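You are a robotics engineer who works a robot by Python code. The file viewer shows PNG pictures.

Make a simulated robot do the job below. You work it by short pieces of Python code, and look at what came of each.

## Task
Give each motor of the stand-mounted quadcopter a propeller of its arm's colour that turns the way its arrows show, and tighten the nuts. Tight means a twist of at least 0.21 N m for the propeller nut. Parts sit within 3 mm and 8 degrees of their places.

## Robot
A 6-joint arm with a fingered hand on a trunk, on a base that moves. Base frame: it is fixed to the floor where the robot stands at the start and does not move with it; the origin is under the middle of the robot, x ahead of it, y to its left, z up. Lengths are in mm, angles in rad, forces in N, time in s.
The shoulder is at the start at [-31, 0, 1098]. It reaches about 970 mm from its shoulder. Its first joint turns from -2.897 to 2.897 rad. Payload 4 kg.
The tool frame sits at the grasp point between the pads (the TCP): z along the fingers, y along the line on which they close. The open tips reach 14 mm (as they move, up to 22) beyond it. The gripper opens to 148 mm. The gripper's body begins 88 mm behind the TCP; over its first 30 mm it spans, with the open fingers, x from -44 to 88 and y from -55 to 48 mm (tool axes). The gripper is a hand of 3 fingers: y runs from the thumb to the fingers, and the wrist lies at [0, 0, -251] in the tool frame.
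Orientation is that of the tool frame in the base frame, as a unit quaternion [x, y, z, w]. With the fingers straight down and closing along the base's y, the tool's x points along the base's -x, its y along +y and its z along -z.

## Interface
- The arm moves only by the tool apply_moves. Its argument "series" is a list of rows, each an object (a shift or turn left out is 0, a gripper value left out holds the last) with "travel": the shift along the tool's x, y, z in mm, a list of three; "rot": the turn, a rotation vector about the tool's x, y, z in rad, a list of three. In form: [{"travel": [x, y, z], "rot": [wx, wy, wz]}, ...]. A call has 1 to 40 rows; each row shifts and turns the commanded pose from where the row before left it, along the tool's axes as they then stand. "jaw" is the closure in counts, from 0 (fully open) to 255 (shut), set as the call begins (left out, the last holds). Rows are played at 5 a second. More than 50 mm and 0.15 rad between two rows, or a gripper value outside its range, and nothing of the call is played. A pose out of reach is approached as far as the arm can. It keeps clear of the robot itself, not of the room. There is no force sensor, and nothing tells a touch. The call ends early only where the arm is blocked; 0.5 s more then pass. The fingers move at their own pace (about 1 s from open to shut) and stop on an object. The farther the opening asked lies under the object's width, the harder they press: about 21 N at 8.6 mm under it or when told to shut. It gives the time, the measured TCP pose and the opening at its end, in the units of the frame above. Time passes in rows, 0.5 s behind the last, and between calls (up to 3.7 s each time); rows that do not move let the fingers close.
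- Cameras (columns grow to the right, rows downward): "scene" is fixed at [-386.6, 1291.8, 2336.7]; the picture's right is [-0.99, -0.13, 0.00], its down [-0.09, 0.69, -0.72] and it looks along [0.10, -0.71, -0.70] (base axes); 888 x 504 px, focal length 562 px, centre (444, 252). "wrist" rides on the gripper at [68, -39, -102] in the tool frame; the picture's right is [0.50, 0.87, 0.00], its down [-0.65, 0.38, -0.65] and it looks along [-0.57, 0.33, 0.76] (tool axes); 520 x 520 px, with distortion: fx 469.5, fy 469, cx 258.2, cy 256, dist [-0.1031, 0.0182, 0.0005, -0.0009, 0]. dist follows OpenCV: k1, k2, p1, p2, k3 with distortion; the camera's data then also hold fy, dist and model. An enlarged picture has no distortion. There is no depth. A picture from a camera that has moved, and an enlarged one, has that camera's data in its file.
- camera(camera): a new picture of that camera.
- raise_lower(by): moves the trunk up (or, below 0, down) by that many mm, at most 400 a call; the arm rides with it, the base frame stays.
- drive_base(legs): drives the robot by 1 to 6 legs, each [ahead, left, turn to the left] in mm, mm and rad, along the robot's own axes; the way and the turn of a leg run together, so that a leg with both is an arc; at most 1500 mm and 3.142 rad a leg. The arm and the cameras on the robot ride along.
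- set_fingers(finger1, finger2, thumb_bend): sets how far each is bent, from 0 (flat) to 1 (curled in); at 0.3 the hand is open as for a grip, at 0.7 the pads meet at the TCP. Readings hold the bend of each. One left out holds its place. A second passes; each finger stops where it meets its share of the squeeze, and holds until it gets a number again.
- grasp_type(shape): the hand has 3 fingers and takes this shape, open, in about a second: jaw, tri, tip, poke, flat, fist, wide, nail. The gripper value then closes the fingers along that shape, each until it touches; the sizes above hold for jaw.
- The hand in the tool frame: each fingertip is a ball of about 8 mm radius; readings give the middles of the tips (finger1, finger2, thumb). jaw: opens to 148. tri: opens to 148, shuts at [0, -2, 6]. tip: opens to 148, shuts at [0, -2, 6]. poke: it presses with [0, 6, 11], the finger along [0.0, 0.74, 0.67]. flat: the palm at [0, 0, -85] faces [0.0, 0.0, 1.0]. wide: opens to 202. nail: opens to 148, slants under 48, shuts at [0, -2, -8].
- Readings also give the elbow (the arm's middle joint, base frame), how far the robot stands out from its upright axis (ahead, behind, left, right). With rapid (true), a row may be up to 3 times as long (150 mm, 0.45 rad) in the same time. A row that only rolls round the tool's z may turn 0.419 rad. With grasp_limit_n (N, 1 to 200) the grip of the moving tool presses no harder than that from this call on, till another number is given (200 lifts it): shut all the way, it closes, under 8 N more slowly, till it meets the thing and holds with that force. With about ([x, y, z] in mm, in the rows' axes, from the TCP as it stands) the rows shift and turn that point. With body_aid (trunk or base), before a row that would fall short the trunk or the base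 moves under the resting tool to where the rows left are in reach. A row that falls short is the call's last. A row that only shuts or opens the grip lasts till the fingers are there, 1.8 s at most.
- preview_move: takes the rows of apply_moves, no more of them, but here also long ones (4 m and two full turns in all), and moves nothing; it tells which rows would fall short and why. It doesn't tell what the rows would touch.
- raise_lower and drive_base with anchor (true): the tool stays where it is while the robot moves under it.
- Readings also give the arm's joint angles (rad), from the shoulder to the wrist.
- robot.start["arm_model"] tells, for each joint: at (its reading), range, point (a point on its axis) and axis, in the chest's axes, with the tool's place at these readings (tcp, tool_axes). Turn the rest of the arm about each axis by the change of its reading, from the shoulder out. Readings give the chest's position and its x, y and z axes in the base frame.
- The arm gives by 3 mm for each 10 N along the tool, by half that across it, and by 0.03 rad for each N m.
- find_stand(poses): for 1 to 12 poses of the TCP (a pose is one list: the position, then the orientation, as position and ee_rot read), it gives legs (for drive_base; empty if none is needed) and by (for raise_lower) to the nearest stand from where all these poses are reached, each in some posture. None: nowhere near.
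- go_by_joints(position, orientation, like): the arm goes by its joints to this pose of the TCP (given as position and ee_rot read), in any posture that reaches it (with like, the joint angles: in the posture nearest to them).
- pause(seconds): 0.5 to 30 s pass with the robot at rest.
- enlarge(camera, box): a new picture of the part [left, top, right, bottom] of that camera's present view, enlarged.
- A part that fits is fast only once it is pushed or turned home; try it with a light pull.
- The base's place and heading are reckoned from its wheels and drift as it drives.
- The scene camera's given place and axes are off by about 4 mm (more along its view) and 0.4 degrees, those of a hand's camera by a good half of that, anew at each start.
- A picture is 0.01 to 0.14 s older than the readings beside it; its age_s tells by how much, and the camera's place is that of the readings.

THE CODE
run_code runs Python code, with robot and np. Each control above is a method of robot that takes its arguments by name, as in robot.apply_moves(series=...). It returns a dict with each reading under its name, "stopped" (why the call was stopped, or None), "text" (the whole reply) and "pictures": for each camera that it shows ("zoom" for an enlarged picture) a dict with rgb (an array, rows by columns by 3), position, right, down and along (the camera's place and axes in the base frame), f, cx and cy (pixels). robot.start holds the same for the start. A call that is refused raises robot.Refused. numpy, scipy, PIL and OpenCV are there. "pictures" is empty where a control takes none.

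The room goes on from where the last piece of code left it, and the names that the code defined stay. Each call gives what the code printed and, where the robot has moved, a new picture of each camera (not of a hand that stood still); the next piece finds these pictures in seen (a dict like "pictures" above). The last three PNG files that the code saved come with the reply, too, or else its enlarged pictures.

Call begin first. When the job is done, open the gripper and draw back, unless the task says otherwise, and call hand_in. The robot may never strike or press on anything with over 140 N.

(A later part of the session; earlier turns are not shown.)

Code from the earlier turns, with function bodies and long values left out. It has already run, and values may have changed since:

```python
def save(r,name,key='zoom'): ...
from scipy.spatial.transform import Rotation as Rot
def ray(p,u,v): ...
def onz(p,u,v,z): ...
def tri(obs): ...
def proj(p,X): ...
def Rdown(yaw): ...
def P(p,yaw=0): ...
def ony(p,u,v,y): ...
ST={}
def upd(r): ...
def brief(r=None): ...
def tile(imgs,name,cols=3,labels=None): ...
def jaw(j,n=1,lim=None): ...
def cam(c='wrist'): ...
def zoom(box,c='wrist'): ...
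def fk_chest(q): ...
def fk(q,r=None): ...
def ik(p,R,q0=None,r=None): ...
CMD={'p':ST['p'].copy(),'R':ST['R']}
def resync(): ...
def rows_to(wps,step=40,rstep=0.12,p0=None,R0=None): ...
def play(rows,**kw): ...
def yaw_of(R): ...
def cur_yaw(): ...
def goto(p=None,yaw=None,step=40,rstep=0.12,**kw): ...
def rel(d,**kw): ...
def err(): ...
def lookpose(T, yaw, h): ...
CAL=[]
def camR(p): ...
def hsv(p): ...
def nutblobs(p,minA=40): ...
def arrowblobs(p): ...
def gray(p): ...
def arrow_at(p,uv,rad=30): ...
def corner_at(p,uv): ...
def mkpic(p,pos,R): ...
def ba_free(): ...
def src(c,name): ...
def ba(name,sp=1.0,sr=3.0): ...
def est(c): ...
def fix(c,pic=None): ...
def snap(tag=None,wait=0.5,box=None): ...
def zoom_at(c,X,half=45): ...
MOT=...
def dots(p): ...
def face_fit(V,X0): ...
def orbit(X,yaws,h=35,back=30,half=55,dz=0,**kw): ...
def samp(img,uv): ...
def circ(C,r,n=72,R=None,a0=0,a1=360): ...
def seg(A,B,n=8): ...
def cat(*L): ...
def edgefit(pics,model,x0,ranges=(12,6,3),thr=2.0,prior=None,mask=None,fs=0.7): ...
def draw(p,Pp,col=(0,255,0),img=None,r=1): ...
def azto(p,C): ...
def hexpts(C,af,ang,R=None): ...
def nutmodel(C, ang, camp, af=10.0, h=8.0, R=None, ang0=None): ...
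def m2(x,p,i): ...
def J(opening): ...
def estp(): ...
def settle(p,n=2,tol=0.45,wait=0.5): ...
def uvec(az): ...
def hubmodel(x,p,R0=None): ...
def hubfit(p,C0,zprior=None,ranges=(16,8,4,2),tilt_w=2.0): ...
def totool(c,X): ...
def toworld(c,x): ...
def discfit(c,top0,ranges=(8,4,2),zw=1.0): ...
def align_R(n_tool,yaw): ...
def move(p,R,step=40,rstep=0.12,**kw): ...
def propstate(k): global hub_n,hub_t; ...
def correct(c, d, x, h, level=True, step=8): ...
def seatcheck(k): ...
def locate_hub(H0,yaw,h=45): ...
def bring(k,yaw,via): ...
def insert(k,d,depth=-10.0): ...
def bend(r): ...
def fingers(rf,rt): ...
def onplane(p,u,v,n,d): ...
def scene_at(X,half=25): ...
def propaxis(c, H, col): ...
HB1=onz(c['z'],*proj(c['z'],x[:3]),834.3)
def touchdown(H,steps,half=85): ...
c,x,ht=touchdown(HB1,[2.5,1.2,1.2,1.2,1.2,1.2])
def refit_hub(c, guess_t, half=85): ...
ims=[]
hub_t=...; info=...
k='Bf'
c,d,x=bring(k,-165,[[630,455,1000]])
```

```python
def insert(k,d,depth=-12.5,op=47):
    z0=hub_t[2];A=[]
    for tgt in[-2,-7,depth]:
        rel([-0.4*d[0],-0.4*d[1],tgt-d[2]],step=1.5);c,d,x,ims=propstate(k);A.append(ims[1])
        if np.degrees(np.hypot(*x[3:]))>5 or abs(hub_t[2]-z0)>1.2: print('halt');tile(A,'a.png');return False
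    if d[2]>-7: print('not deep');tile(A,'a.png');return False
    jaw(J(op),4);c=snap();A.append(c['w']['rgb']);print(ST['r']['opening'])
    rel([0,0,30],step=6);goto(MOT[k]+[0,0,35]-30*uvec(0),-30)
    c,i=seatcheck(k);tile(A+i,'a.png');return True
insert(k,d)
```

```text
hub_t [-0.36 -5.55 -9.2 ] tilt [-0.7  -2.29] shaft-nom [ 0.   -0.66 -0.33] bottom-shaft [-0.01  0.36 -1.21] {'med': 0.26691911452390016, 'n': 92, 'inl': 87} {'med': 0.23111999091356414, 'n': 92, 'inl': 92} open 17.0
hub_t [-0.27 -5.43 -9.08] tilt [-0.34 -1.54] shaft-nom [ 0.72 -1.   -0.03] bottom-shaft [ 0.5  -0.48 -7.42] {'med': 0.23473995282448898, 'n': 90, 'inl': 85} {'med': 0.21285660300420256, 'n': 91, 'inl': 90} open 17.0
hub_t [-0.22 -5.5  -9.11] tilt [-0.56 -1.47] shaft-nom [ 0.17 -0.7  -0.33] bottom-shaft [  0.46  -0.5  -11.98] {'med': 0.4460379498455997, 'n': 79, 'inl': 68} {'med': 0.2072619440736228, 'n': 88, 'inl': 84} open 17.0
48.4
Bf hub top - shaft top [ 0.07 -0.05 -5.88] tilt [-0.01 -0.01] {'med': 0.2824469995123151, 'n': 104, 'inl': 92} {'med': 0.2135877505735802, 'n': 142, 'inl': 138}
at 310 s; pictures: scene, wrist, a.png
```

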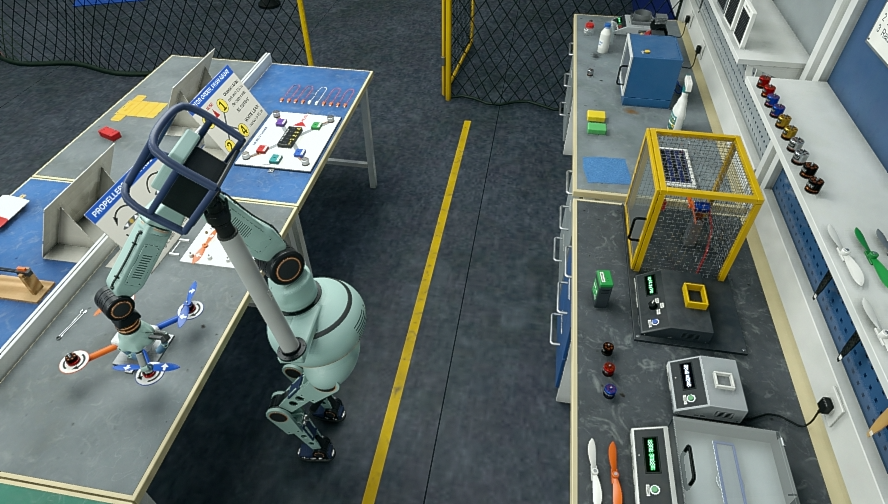

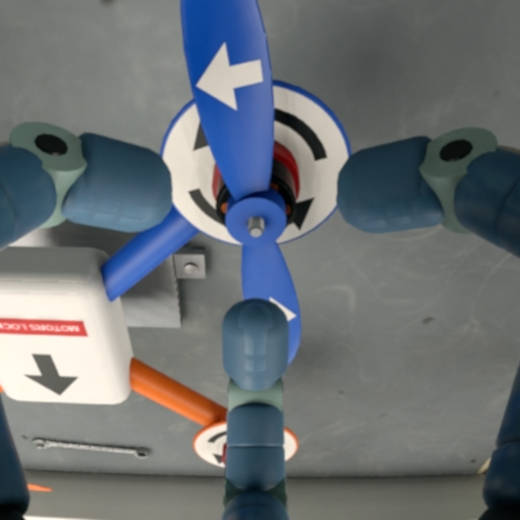

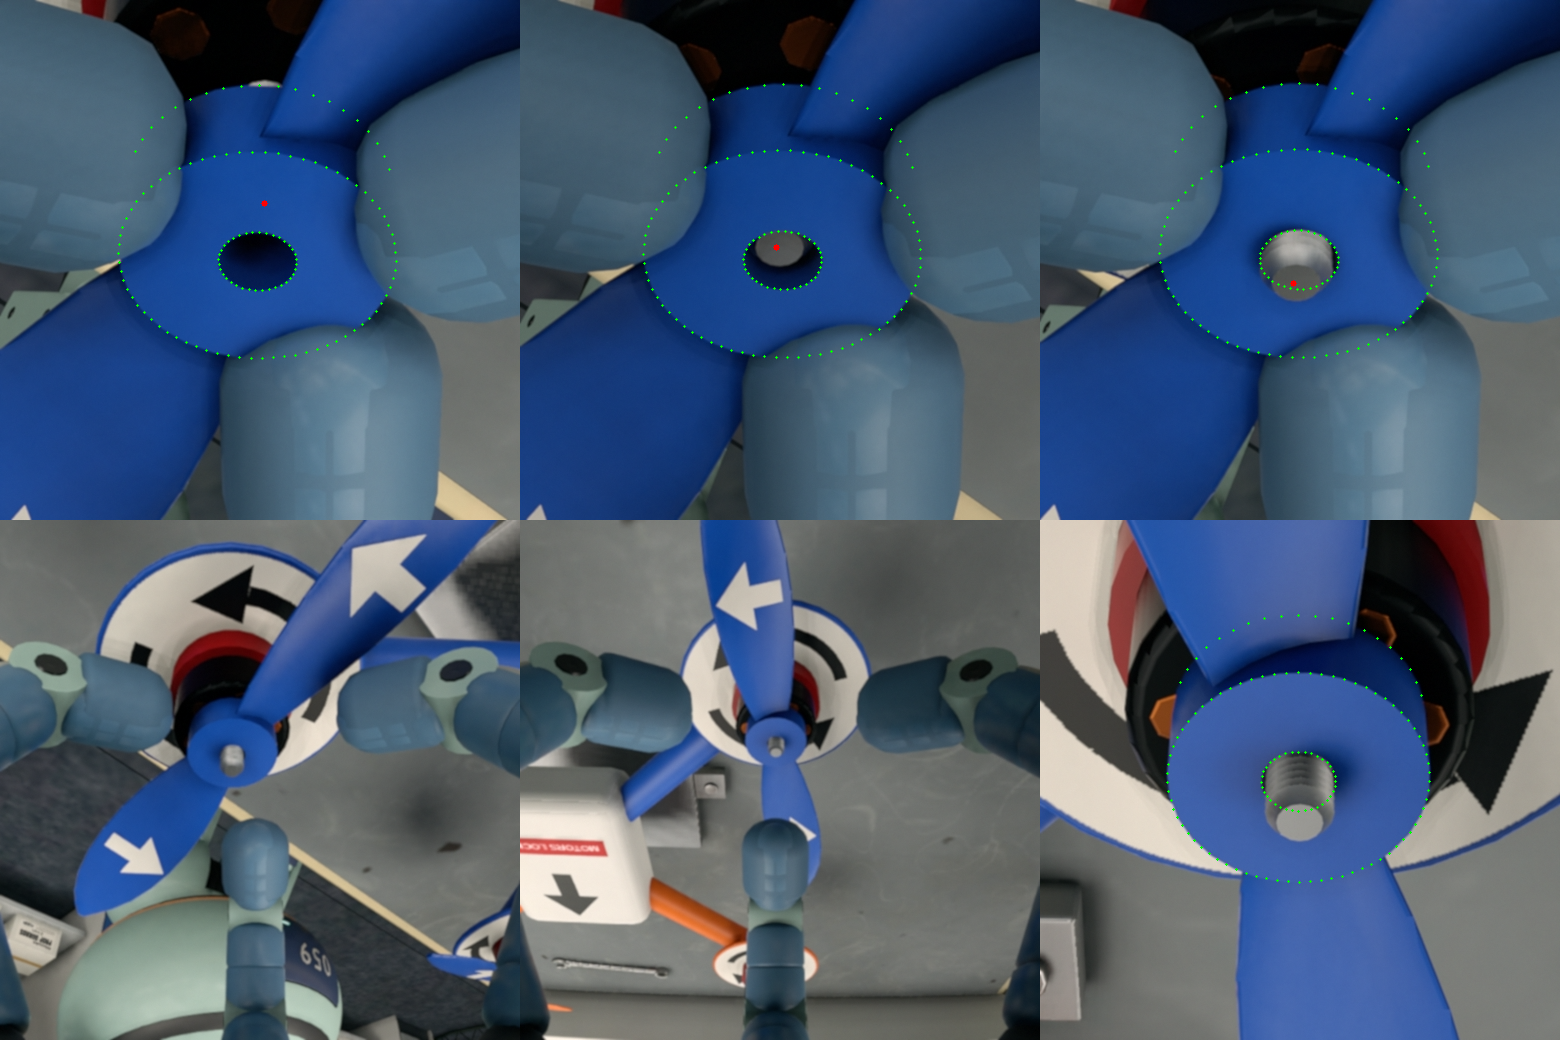

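```python
jaw(J(44),1,lim=20)
goto([660,200,1010],-120);goto([740,-140,960],-240)
HO1=np.array([756.5,-159.9,834.3]);yaw=-275
c,x=locate_hub(HO1,yaw);HO1=onz(c['z'],*proj(c['z'],x[:3]),834.3);print(HO1,propaxis(c,HO1,'O'),ST['r']['joint angles']);ims=[c['w']['rgb']]
G=HO1+5.5*uvec(90+yaw);G[2]=825.3
goto(G+[0,0,24],yaw,step=10);print(settle(G+[0,0,24],1));c=snap(wait=0);ims.append(c['w']['rgb'])
rel([0,0,-16],step=4);c=snap();c['z']=zoom_at(c,HO1,110);x,info=hubfit(c['z'],HO1);print(totool(c,x[:3]),x[:3]-HO1,c['est'][0],CMD['p']);brief()
tile(ims+[draw(c['z'],hubmodel(x,c['z'])[0])],'a.png')
```

```text
hub [ 756.29 -160.89  833.69] [ 0.21 -0.32] {'med': 0.24317682081052094, 'n': 122, 'inl': 122}
[ 756.46 -161.26  834.3 ] (np.float64(86.32838239014077), np.float64(99.85405738865133)) [0.611, 0.642, 0.0, 1.557, 0.12, 0.82, 2.553]
[ 1.4  -0.97  1.38]
[-0.32 -6.16 -0.54] [-0.13  0.35 -0.68] [ 750.17 -160.68  833.1 ] [ 749.07 -158.55  832.45]
t 325.4 p [749.4, -159.6, 832.5] yaw 84.9 z [-0.0015, -0.0013, -1.0] open 42.7 tips [[26.9, 14.9, -8.2], [-26.0, 14.7, -8.0], [0.0, -29.8, -7.5]] q [0.592, 0.675, 0.0, 1.662, 0.136, 0.682, 2.55] stop None
at 325 s; pictures: scene, wrist, a.png
```

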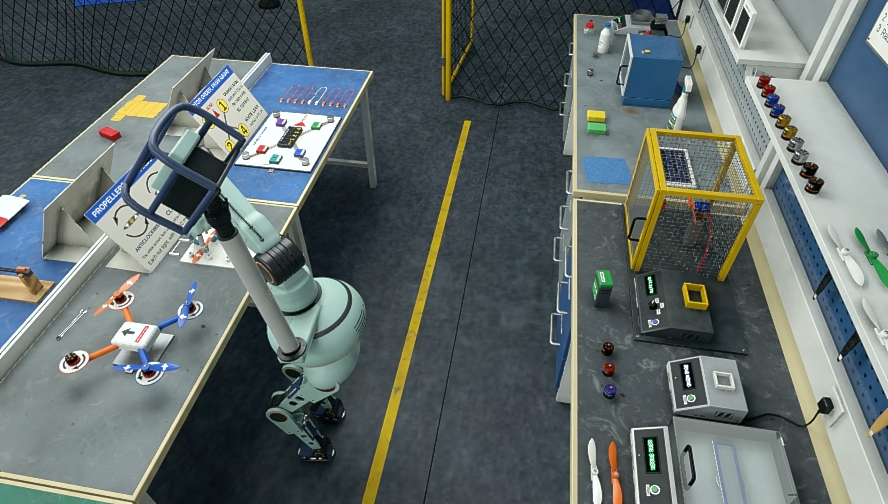

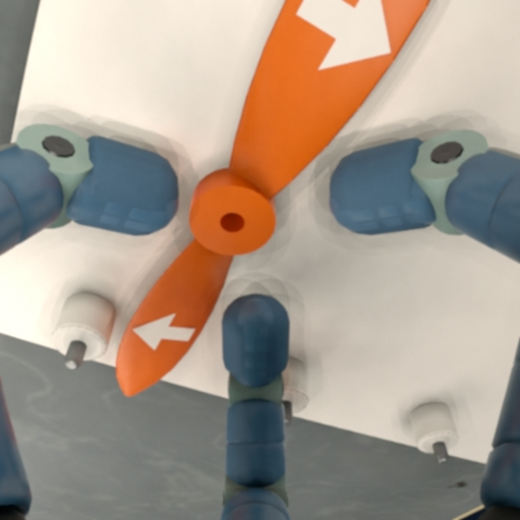

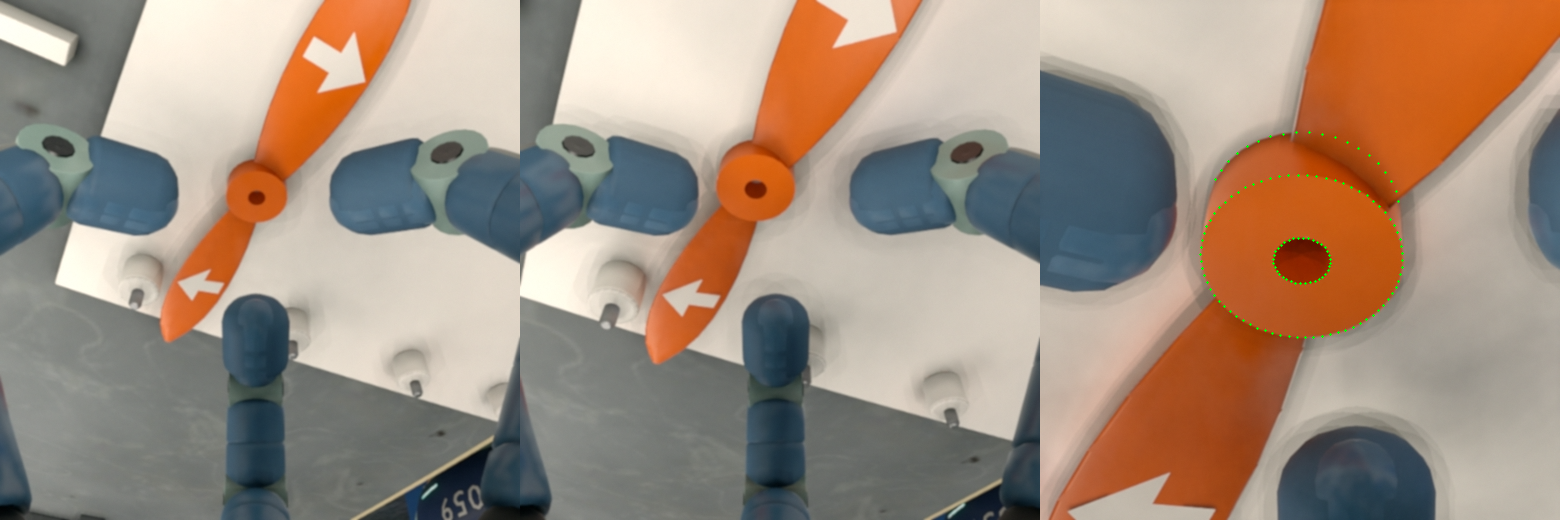

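```python
rel([0.4,0,0]);c,x,ht=touchdown(HO1,[5.5,1.2,1.2,1.0,1.0])
if ht[2]<-7.8:
    jaw(255,8,lim=5);c=snap(wait=1.0);hub_t,hub_n,x,info=refit_hub(c,ht)
    print(ST['r']['opening'],ST['r']['fingertips'],hub_t,x[:3]-HO1,np.degrees(x[3:]),info);ims=[c['w']['rgb']]
    for dz,st in[(8,4),(32,8)]:
        rel([0,0,dz],step=st);c=snap();hub_t,hub_n,x,info=refit_hub(c,hub_t)
        print(ST['r']['opening'],ST['r']['fingertips'],hub_t,x[:3],np.round(hub_n,3).tolist(),np.degrees(x[3:]),info);ims.append(draw(c['z'],hubmodel(x,c['z'])[0]))
        if hub_t[2]>-6: break
    tile(ims,'a.png')
```

```text
826.95 827.39 [-0.12 -6.45 -6.03] [ 0.35 -0.2 ] [[26.9, 14.9, -8.2], [-26.0, 14.7, -8.0], [0.0, -29.8, -7.5]]
825.75 826.57 [-0.12 -6.44 -7.03] [ 0.22 -0.13] [[26.9, 14.9, -8.2], [-26.0, 14.7, -8.0], [0.0, -29.8, -7.5]]
824.55 825.52 [-0.09 -6.52 -8.34] [ 0.22 -0.19] [[26.9, 14.9, -8.2], [-26.0, 14.7, -8.0], [0.0, -29.8, -7.5]]
823.55 824.78 [ 0.02 -6.6  -8.64] [ 0.32 -0.19] [[26.9, 14.9, -8.2], [-26.0, 14.7, -8.0], [0.0, -29.8, -7.5]]
17.2 [[10.8, 7.0, -8.4], [-11.3, 7.3, -6.9], [-0.5, -22.5, -8.1]] [-0.04 -5.34 -8.97] [-1.2   0.74 -0.23] [-0.61 -0.58] {'med': 0.23808924234739784, 'n': 92, 'inl': 88}
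17.1 [[10.8, 7.0, -8.4], [-11.3, 7.3, -6.9], [-0.5, -22.5, -8.1]] [ 0.03 -5.4  -8.86] [ 755.59 -160.3   841.3 ] [-0.014, 0.012, -1.0] [-0.84 -0.55] {'med': 0.2575526536418998, 'n': 91, 'inl': 89}
16.6 [[9.7, 6.9, -7.6], [-11.3, 7.3, -6.9], [-0.5, -22.5, -8.1]] [-0.05 -5.23 -8.55] [ 755.71 -160.76  872.47] [0.007, 0.023, -1.0] [ 0.27 -1.26] {'med': 0.2555664277365336, 'n': 91, 'inl': 83}
at 336 s; pictures: scene, wrist, a.png
```

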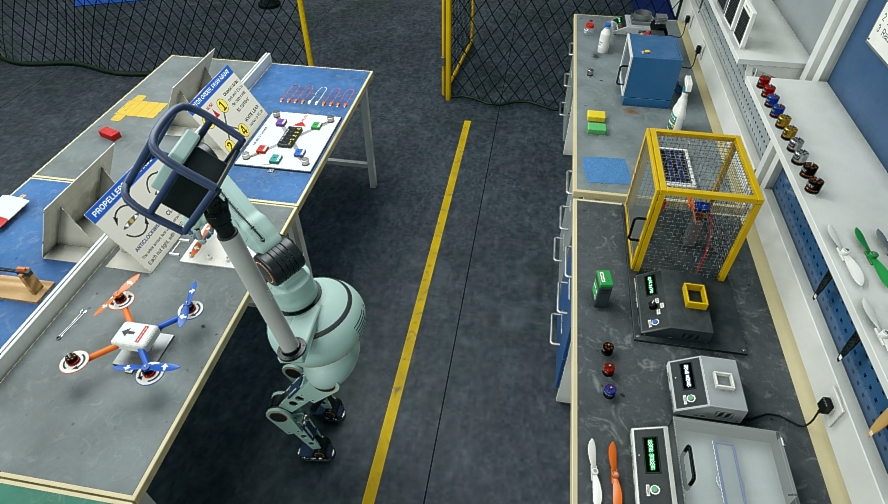

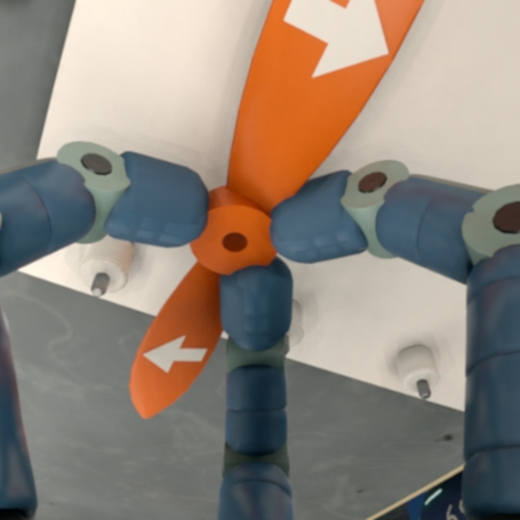

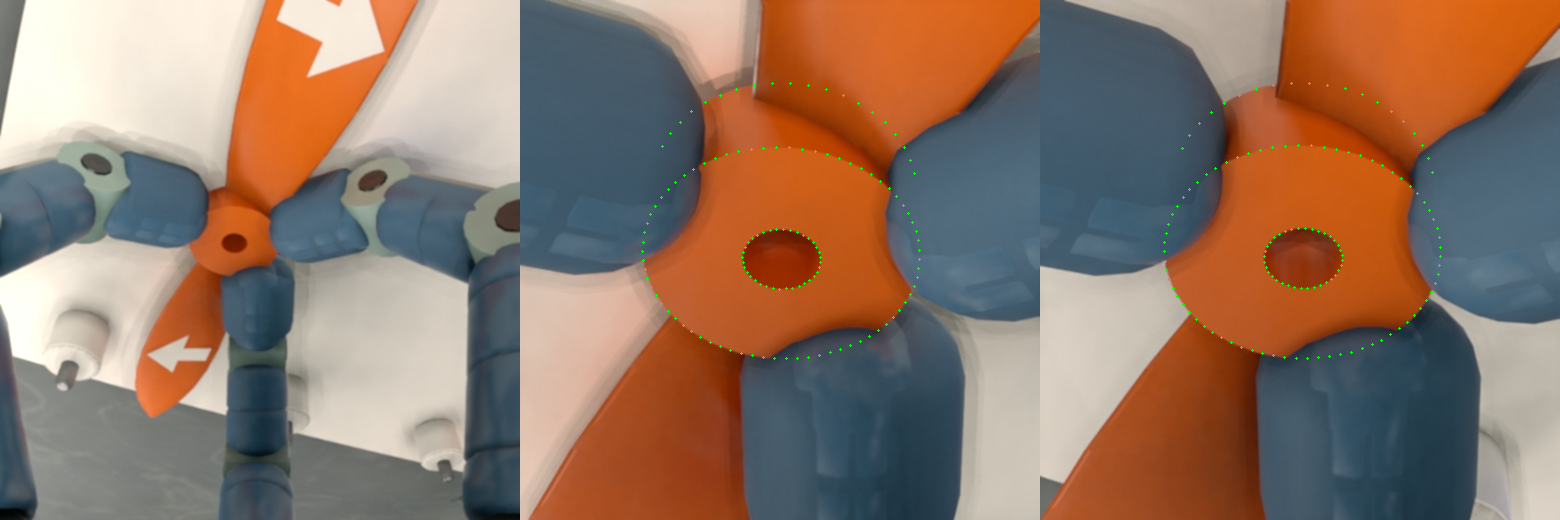

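```python
goto([740,-150,1000],step=20);goto([740,200,1000],-200,step=20,rstep=0.07)
k='Of';c,d,x=bring(k,-170,[[870,450,1000]])
```

```text
hub_t [ 0.12 -5.02 -8.91] tilt [ 1.35 -0.49] shaft-nom [ 0.27 -1.54 -1.01] bottom-shaft [-0.5   0.99 25.32] {'med': 0.22201724003134995, 'n': 84, 'inl': 83} {'med': 0.23620877233197218, 'n': 80, 'inl': 79} open 16.3
hub_t [-5.47 -2.56 -0.99] tilt [2.08 9.81] shaft-nom [ 0.48 -1.52 -0.77] bottom-shaft [-6.41 -3.91  1.97] {'med': 0.4856976969303908, 'n': 72, 'inl': 53} {'med': 0.05044868676731244, 'n': 95, 'inl': 95} open 16.9
hub_t [-10.88  -0.35   5.97] tilt [-0.5   4.55] shaft-nom [ 0.13 -1.06 -0.7 ] bottom-shaft [-4.85 -3.98 -3.36] {'med': 0.48758794926852567, 'n': 67, 'inl': 51} {'med': 0.051225945604563956, 'n': 71, 'inl': 68} open 16.9
hub_t [-8.7 -1.3  3.4] tilt [1.16 4.94] shaft-nom [ 0.11 -1.83 -0.55] bottom-shaft [1.63 2.22 3.27] {'med': 0.5469391671083335, 'n': 66, 'inl': 43} {'med': 0.18644425072132653, 'n': 69, 'inl': 67} open 16.9
at 350 s; pictures: scene, wrist, a.png
```

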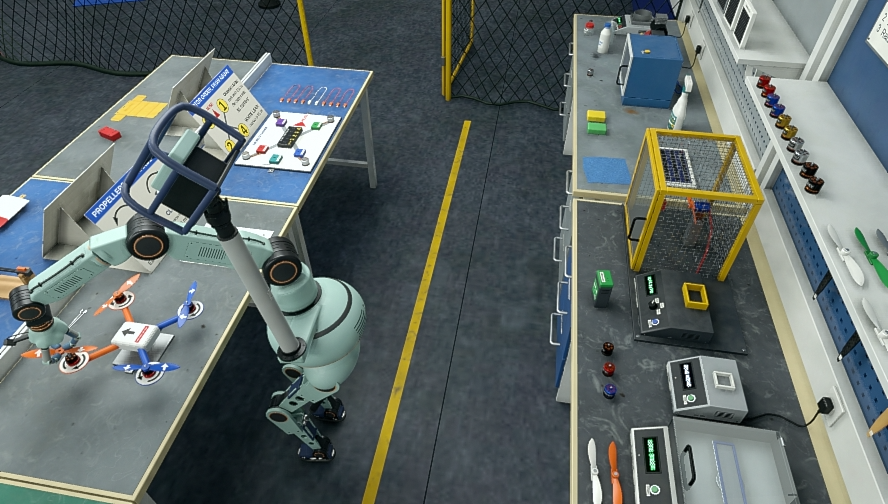

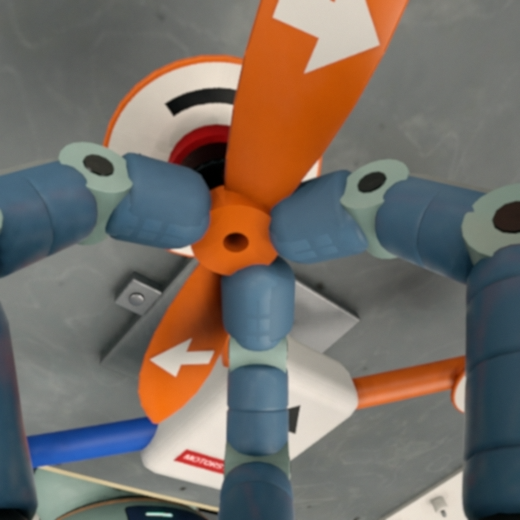

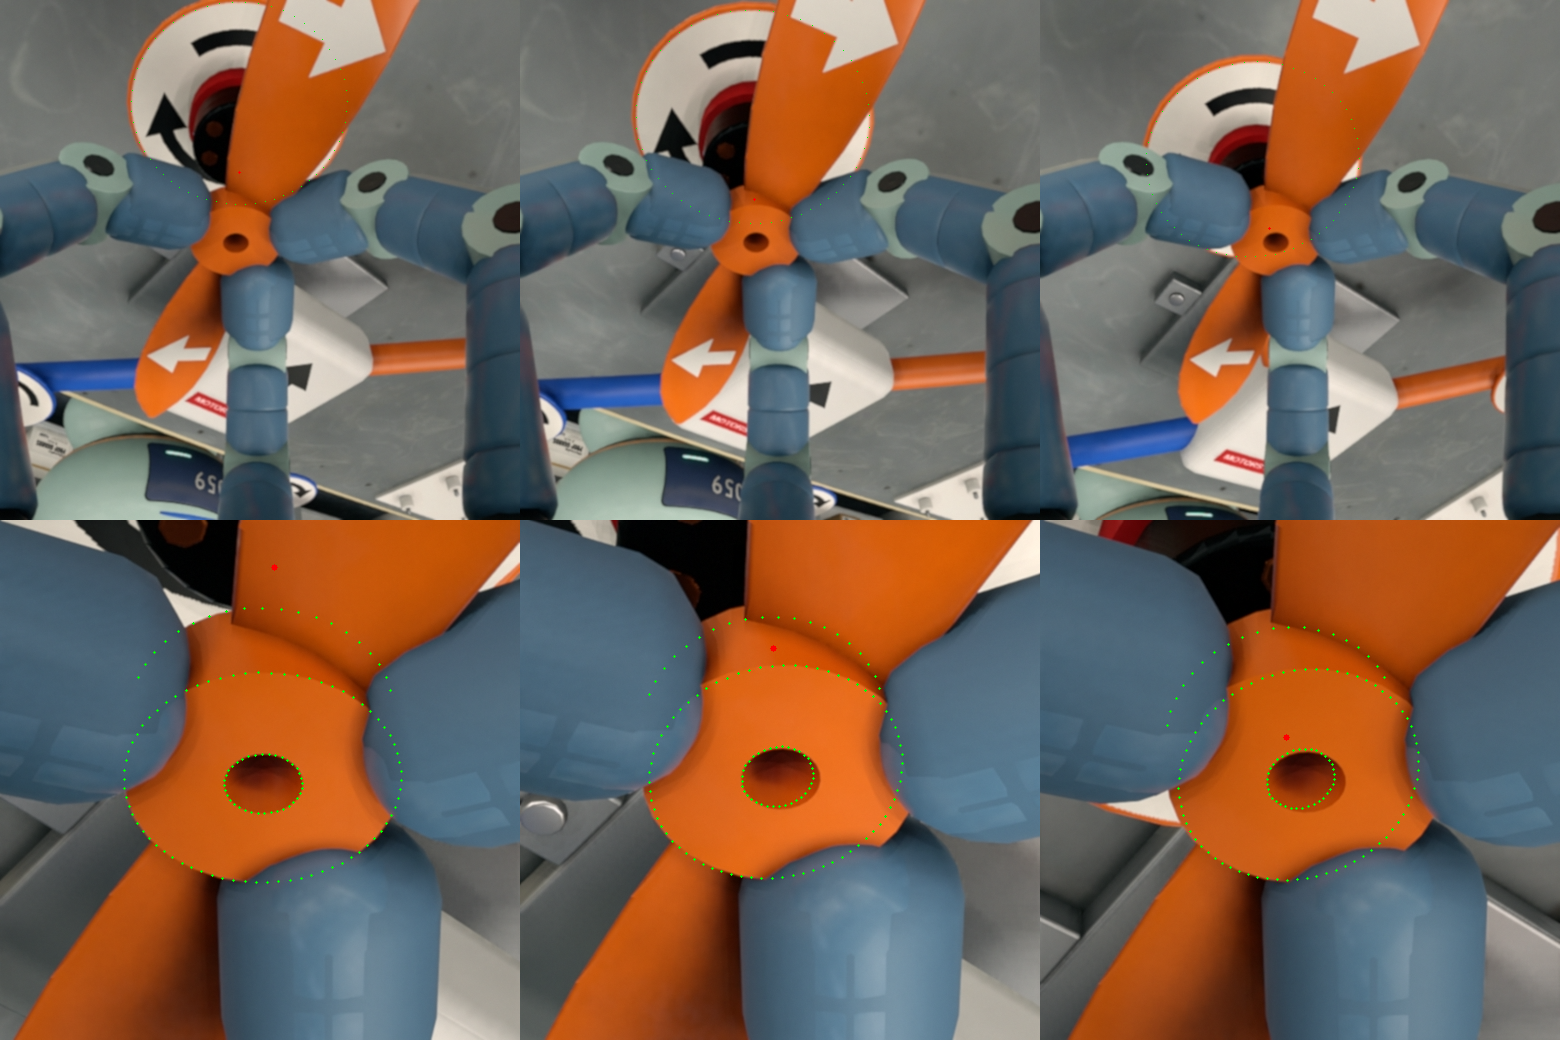

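```python
def refit_hub(c,guess_t,half=85):
    X0=toworld(c,guess_t);c['z']=zoom_at(c,X0,half);best=None;p=c['z']
    n0=c['est'][1].apply([0,0,-1.]);t0=[-n0[1],n0[0]]
    for rg in[(6,3,2),(10,5,2),(16,8,4,2)]:
      for dx,dy in[(0,0),(.8,0),(-.8,0),(0,.8),(0,-.8)]:
        x,info=edgefit([p],lambda x,p,i:hubmodel(x,p),np.r_[X0+[dx,dy,0],t0],ranges=rg,prior=lambda x:np.r_[(x[:3]-X0)*0.7,(x[3:]-t0)*5])
        if best is None or info['inl']>best[1]['inl']: best=(x,info)
    x,info=best;n=Rot.from_rotvec([x[3],x[4],0]).apply([0,0,1.])
    assert info['inl']>70,info
    return totool(c,x[:3]),c['est'][1].inv().apply(n),x,info
inhand_hub=refit_hub
rel([0,0,15],step=5)
hub_t=np.array([0.12,-5.02,-8.91]);c=snap();hub_t,hub_n,x,info=refit_hub(c,hub_t);print(hub_t,hub_n,info,x[:3]-MOT[k])
c,d,x=bring(k,-170,[])
```

```text
[ 0.36 -5.16 -9.03] [ 0.02  0.04 -1.  ] {'med': 0.2266144313039758, 'n': 87, 'inl': 86} [ 8.44  6.58 39.76]
hub_t [ 0.07 -5.42 -9.08] tilt [ 0.01 -1.03] shaft-nom [ 0.8  -1.41 -0.71] bottom-shaft [-1.    1.06 25.73] {'med': 0.23307167068332776, 'n': 87, 'inl': 84} {'med': 0.22308515609015095, 'n': 76, 'inl': 76} open 16.7
hub_t [ 0.31 -5.53 -9.39] tilt [ 0.05 -0.51] shaft-nom [ 0.47 -1.99 -0.57] bottom-shaft [-0.01 -0.26  9.94] {'med': 0.23410045997213622, 'n': 88, 'inl': 85} {'med': 0.20388265978124712, 'n': 95, 'inl': 93} open 16.7
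hub_t [ 0.28 -5.52 -9.34] tilt [-0.02  0.03] shaft-nom [ 0.57 -1.36 -0.4 ] bottom-shaft [ 1.07 -0.13  2.15] {'med': 0.21984164105813014, 'n': 90, 'inl': 88} {'med': 0.18415319783853348, 'n': 89, 'inl': 86} open 16.7
hub_t [ 0.32 -5.54 -9.39] tilt [ 0.13 -0.07] shaft-nom [ 0.78 -1.32 -0.33] bottom-shaft [ 0.06 -0.23  2.2 ] {'med': 0.24006001642983812, 'n': 85, 'inl': 84} {'med': 0.2175525676956378, 'n': 90, 'inl': 89} open 16.7
at 356 s; pictures: scene, wrist, a.png
```

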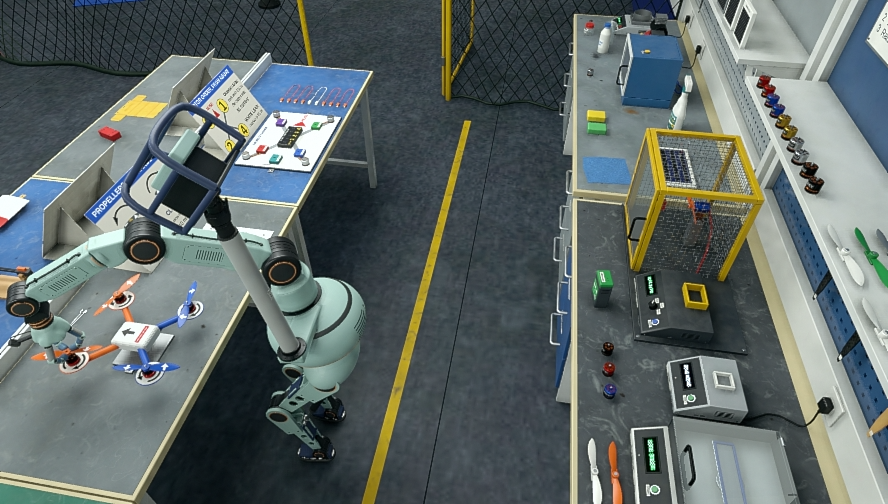

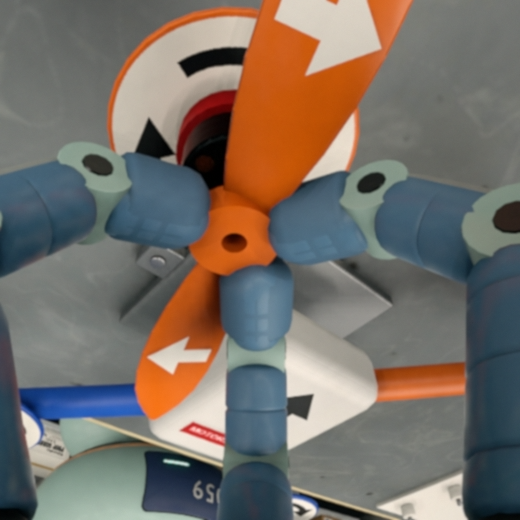

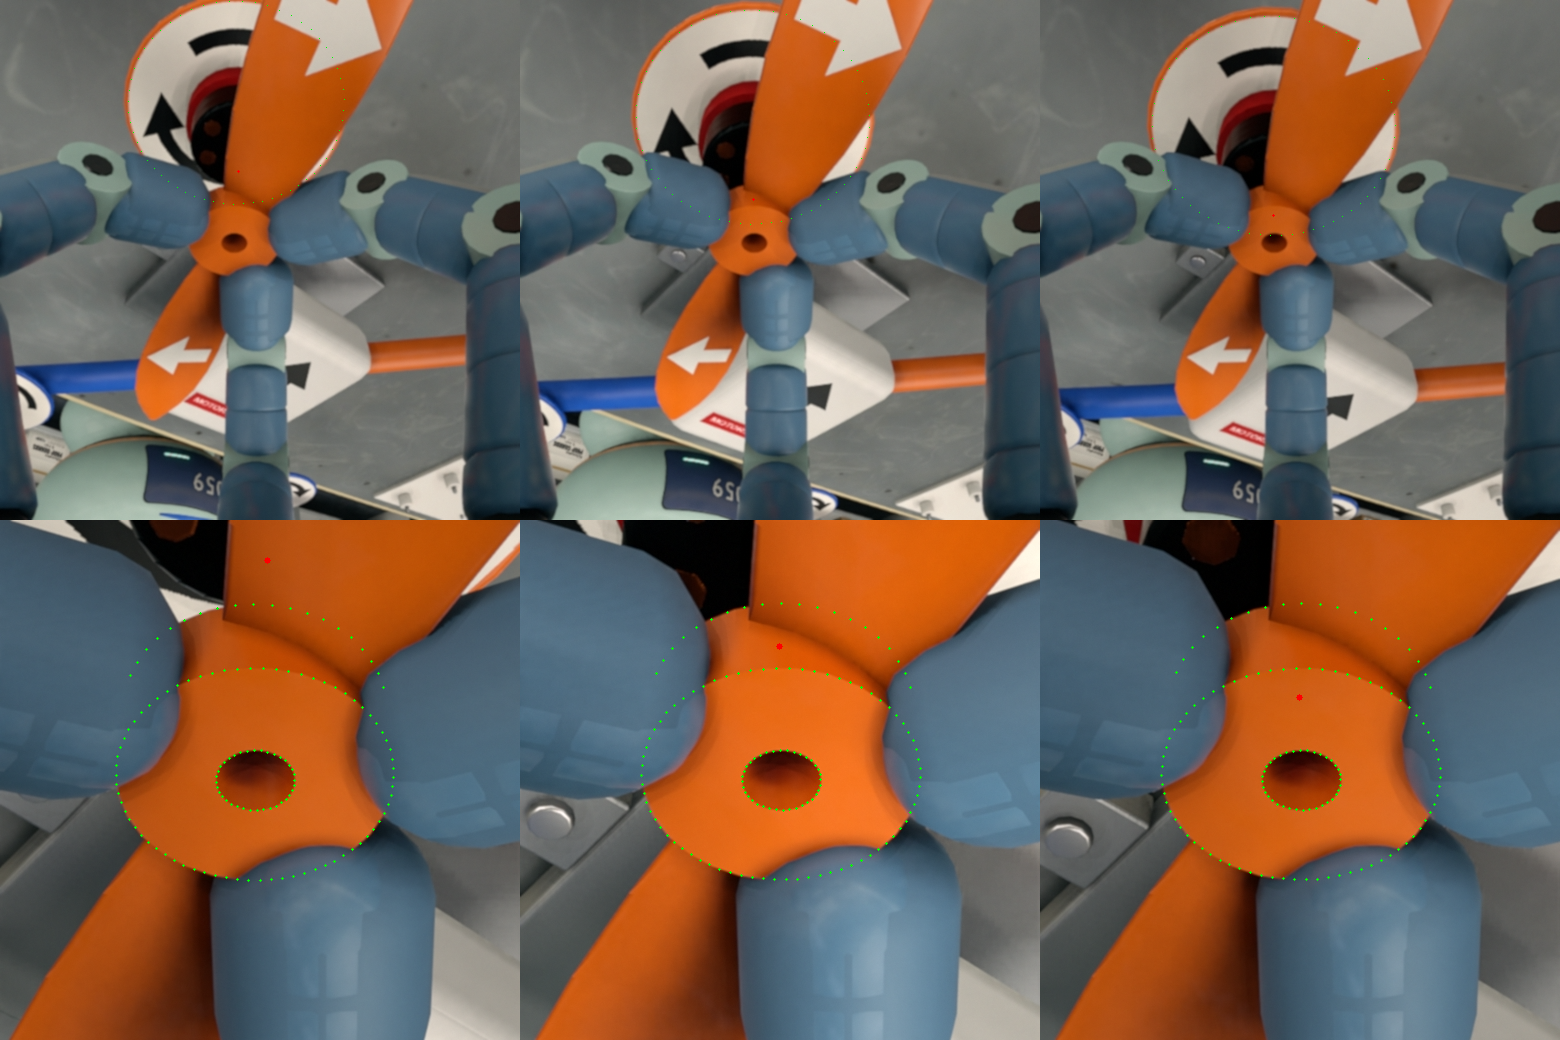

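```python
insert(k,d,depth=-11)
```

```text
hub_t [ 0.38 -5.56 -9.53] tilt [ 0.45 -0.16] shaft-nom [ 0.47 -1.75 -1.05] bottom-shaft [ 0.06 -0.15 -1.1 ] {'med': 0.24733049859884948, 'n': 89, 'inl': 88} {'med': 0.18257682201888056, 'n': 87, 'inl': 86} open 16.8
hub_t [ 0.68 -5.68 -9.28] tilt [0.96 0.77] shaft-nom [ 0.57 -1.12 -0.59] bottom-shaft [-0.07 -0.04 -7.69] {'med': 0.19477831751365537, 'n': 88, 'inl': 86} {'med': 0.2163975962203131, 'n': 91, 'inl': 85} open 16.4
hub_t [ 0.79 -5.71 -9.44] tilt [1.   0.45] shaft-nom [ 0.68 -1.07 -0.82] bottom-shaft [  0.06   0.08 -11.06] {'med': 0.2732838731546623, 'n': 78, 'inl': 71} {'med': 0.18761158059154026, 'n': 85, 'inl': 83} open 16.4
48.2
Of hub top - shaft top [-0.7  -0.2  -5.19] tilt [0.16 0.19] {'med': 0.2788344507738634, 'n': 111, 'inl': 104} {'med': 0.07715463672700676, 'n': 144, 'inl': 140}
at 369 s; pictures: scene, wrist, a.png
```

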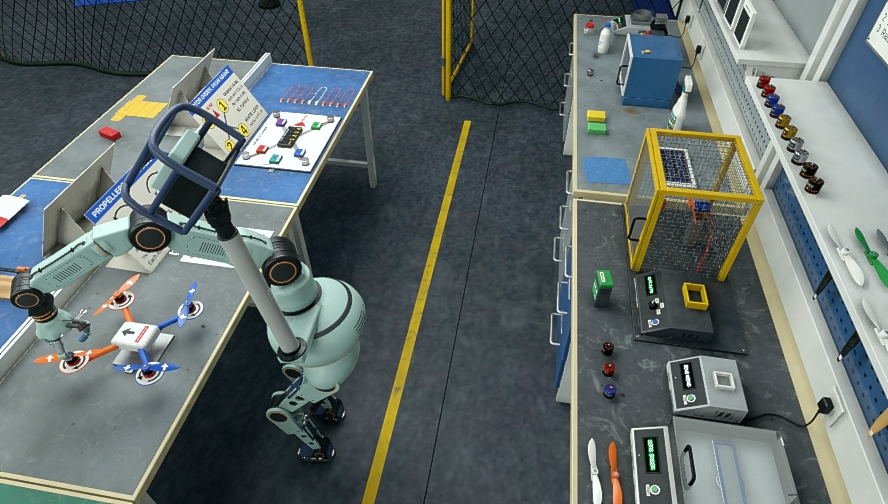

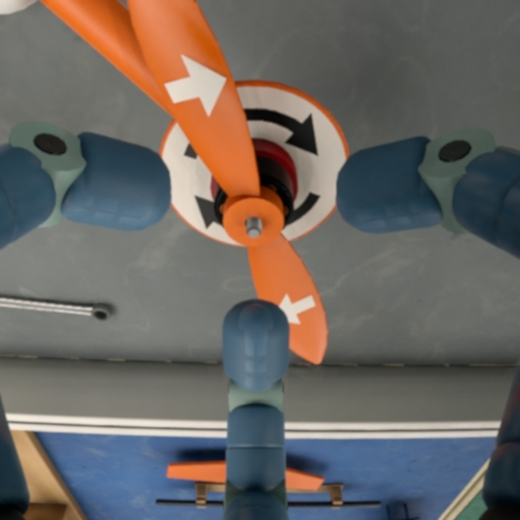

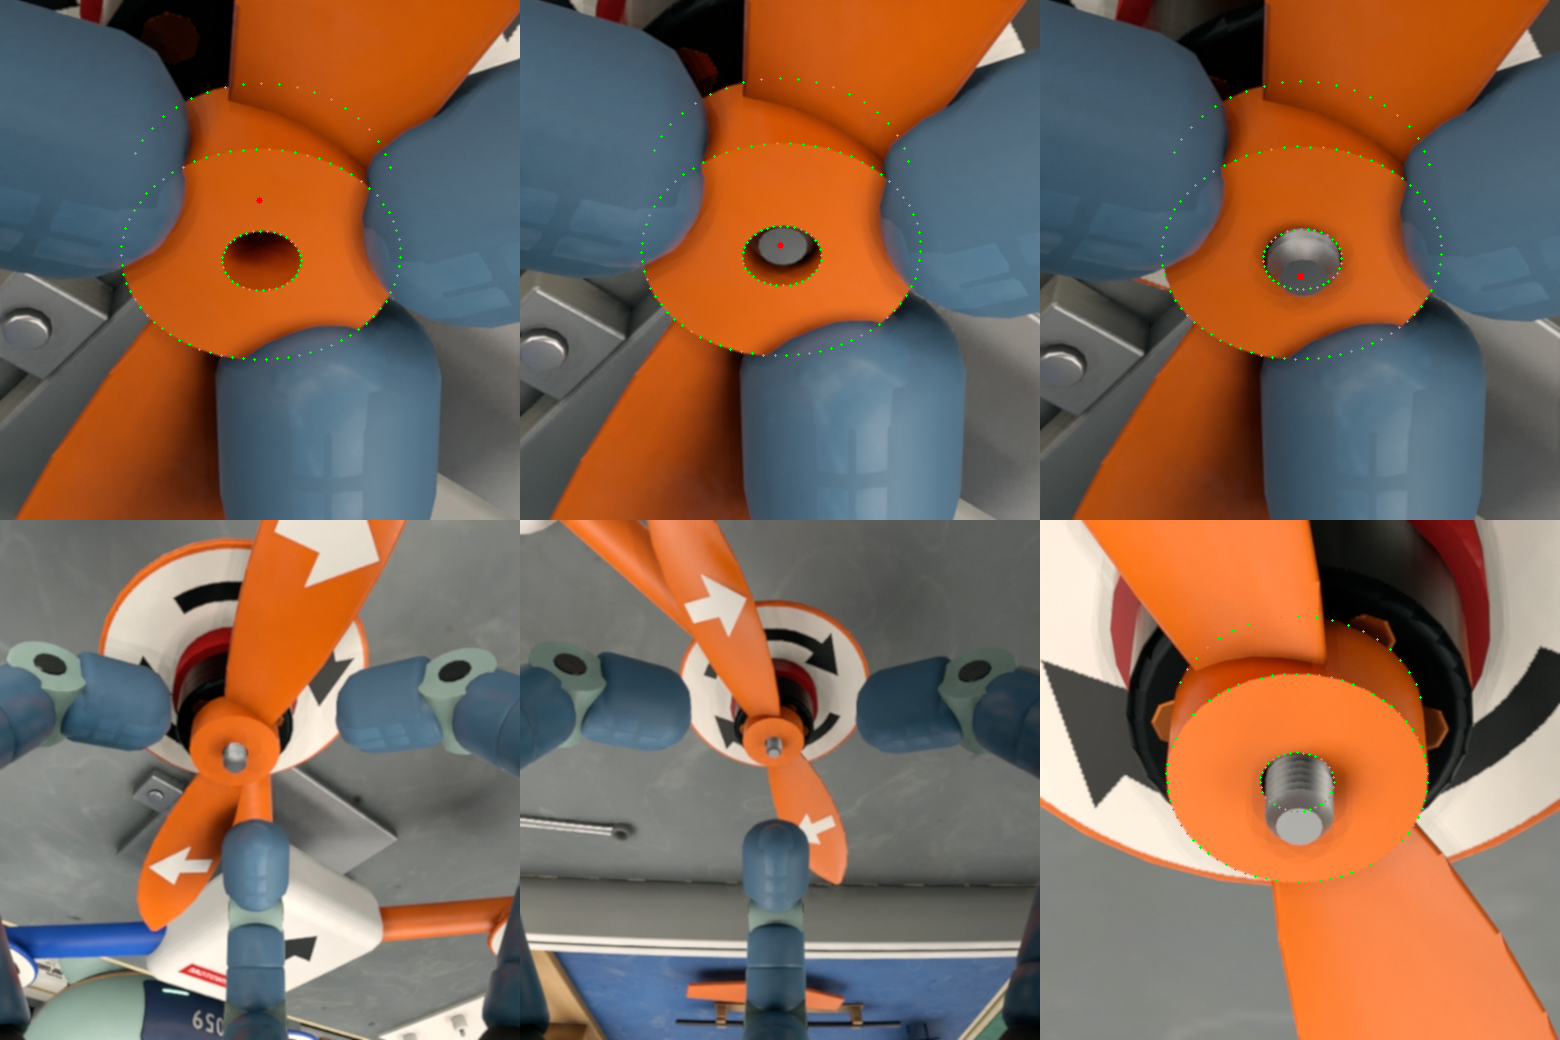

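```python
def nutpic(p):
    # picture reduced to 'how golden'
    rgb=np.array(p['rgb']).astype(float);s=rgb.sum(2)+30
    g=np.clip(((rgb[...,0]+rgb[...,1])/2-rgb[...,2])/s,0,.35)*700
    q=dict(p);q['rgb']=np.repeat(g[...,None],3,2);return q
def nutfit(p,C0,zw=3.0,angs=(0,15,30,45),ranges=(24,12,6,3),raw=False):
    best=None;q=p if raw else nutpic(p)
    for a0 in angs:
        x=np.r_[C0,a0]
        for it in range(2):
            aa=x[3]
            x,info=edgefit([q],lambda x,p,i:nutmodel(x[:3],x[3],p['position'],9.97,8.0,ang0=aa),x,ranges=ranges if it==0 else(4,2),thr=6,prior=lambda x:np.array([(x[2]-C0[2])*zw]))
        if best is None or info['inl']>best[1]['inl']: best=(x,info)
    return best
goto([800,350,1000],-60);goto([660,0,1000],-100)
NUT={'nD':np.array([585,-236.7,833.5]),'nC':np.array([621.8,-228.7,833.5]),'nB':np.array([683.7,-253.6,833.5]),'nA':np.array([784.3,-234.1,833.5])}
NANG={};ims=[];full=[]
for n in NUT:
    goto(NUT[n]+[0,0,45]-15*uvec(-120+30),-120);c=snap(wait=0.8);c['z']=zoom_at(c,NUT[n]-[0,0,3],44)
    x,info=nutfit(c['z'],NUT[n],zw=10);print(n,x,info);NUT[n]=np.r_[x[:2],833.5];NANG[n]=x[3]%60
    ims.append(draw(c['z'],nutmodel(x[:3],x[3],c['z']['position'])[0]));full.append(c)
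tile(ims+[c['w']['rgb'] for c in full],'a.png',4)
for k,obs in {'p1':[(0,129,61),(1,308,47),(2,65,184),(3,124,284)],'p2':[(0,146,190),(1,208,136),(2,163,255),(3,224,287)],'p3':[(0,159,283),(1,130,208),(2,243,312),(3,324,290)],'p4':[(0,169,350),(1,68,266),(2,307,357),(4,499,160)]}.items():
    print(k,*tri([(CAL[i]['w'],u,v) for i,u,v in obs]))
```

```text
nD [ 585.83 -240.19  828.76    8.35] {'med': 0.2219394919058177, 'n': 58, 'inl': 50}
nC [ 622.78 -232.39  829.4    14.65] {'med': 0.4108597922123328, 'n': 57, 'inl': 46}
nB [ 685.01 -257.58  829.4     7.6 ] {'med': 0.3022411888595234, 'n': 58, 'inl': 47}
nA [ 785.27 -236.61  828.83  -29.42] {'med': 0.657465496302649, 'n': 59, 'inl': 46}
p1 [ 553.14 -250.65  828.76] [0.43 0.64 0.83 0.32]
p2 [ 627.93 -253.46  828.8 ] [0.16 0.61 0.63 0.08]
p3 [ 702.86 -256.08  829.16] [0.37 1.07 0.46 0.29]
p4 [ 777.62 -258.91  828.95] [0.28 0.46 0.37 0.3 ]
at 381 s; pictures: scene, wrist
```

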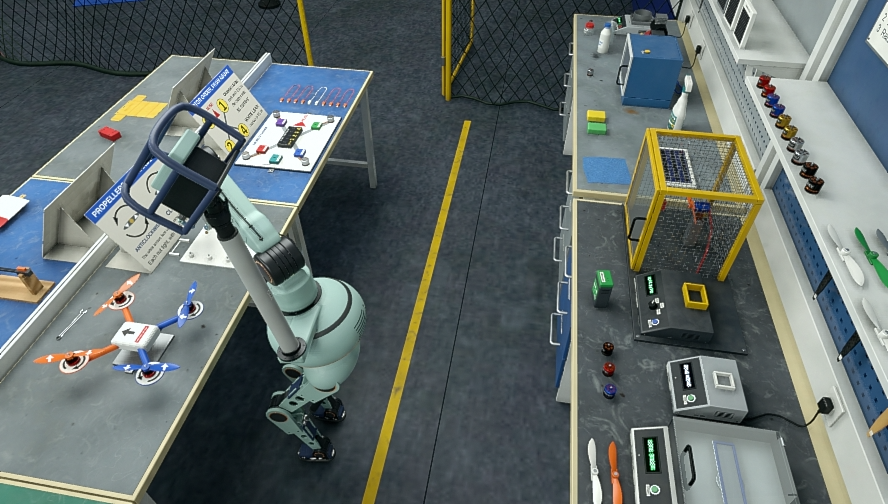

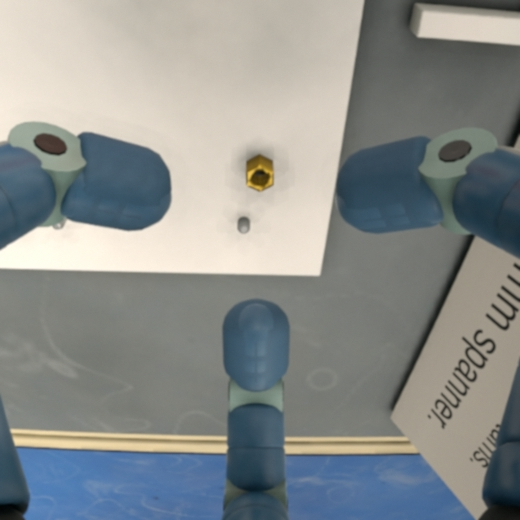

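```python
def nutfit(p,C0,angs=(0,15,30,45),ranges=(24,12,6,3),raw=False,freez=False):
    best=None;q=p if raw else nutpic(p)
    for a0 in angs:
        x=np.r_[C0[:2],a0,10.0]
        for it in range(2):
            aa=x[2]
            x,info=edgefit([q],lambda x,p,i:nutmodel(np.r_[x[:2],C0[2]],x[2],p['position'],x[3],8.0+(x[3]-10),ang0=aa),x,ranges=ranges if it==0 else(4,2),thr=6)
        if abs(x[3]-10)<0.8 and (best is None or info['inl']>best[1]['inl']): best=(x,info)
    return best
NUT={'nD':np.array([585,-236.7,833.5]),'nC':np.array([621.8,-228.7,833.5]),'nB':np.array([683.7,-253.6,833.5]),'nA':np.array([784.3,-234.1,833.5])}
ims=[]
for n,c in zip(NUT,full):
    x,info=nutfit(c['z'],NUT[n],raw=True);print(n,x,info)
    x,info=nutfit(c['z'],NUT[n]);print(n,x,info);NUT[n]=np.r_[x[:2],833.5];NANG[n]=x[2]%60
    ims.append(draw(c['z'],nutmodel(NUT[n],x[2],c['z']['position'])[0]))
tile(ims,'a.png',2)
PEG=[np.array(p) for p in[(553.1,-250.7),(627.9,-253.5),(702.9,-256.1),(777.6,-258.9)]]
def clearance(n,th,others):
    cl=99
    for az in(th,th+120,th+240):
        u=uvec(az)[:2]
        for o,r in [(p,2.2) for p in PEG]+[(NUT[m][:2],5.8) for m in others]:
            d=o-NUT[n][:2];s=np.clip(d@u,10,45);cl=min(cl,np.linalg.norm(d-s*u)-r-9.5)
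    return cl
for n in NUT:
    print(n,NANG[n],[(round(NANG[n]+30+o),round(clearance(n,NANG[n]+30+o,[m for m in NUT if m!=n]),1),round(clearance(n,NANG[n]+30+o,[]),1)) for o in(0,60)])
```

```text
nD [ 585.82 -237.1     8.51    9.95] {'med': 0.2158463341509579, 'n': 57, 'inl': 56}
nD [ 585.86 -237.17    8.48    9.68] {'med': 0.26037059905923954, 'n': 57, 'inl': 51}
nC [ 622.76 -229.7    14.81    9.98] {'med': 0.22812426065241476, 'n': 58, 'inl': 58}
nC [ 622.8  -229.78   14.65    9.72] {'med': 0.2915077830958205, 'n': 55, 'inl': 47}
nB [ 684.96 -254.95    7.45    9.97] {'med': 0.0793113928232618, 'n': 52, 'inl': 52}
nB [ 684.98 -255.01    7.57    9.71] {'med': 0.34733623029957356, 'n': 59, 'inl': 47}
nA [ 785.2  -233.61   31.07    9.94] {'med': 0.19980362242934124, 'n': 64, 'inl': 64}
nA [ 785.22 -233.69   30.68    9.68] {'med': 0.48709140029052644, 'n': 58, 'inl': 50}
nD 8.476025199824148 [(38, np.float64(1.9), np.float64(12.9)), (98, np.float64(-11.4), np.float64(-11.4))]
nC 14.650045321930474 [(45, np.float64(-10.6), np.float64(-10.6)), (105, np.float64(5.4), np.float64(8.8))]
nB 7.571145127022355 [(38, np.float64(0.1), np.float64(0.1)), (98, np.float64(-5.9), np.float64(-5.9))]
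nA 30.67956456952825 [(61, np.float64(7.7), np.float64(7.7)), (121, np.float64(-6.0), np.float64(-6.0))]
at 381 s; pictures: a.png
```

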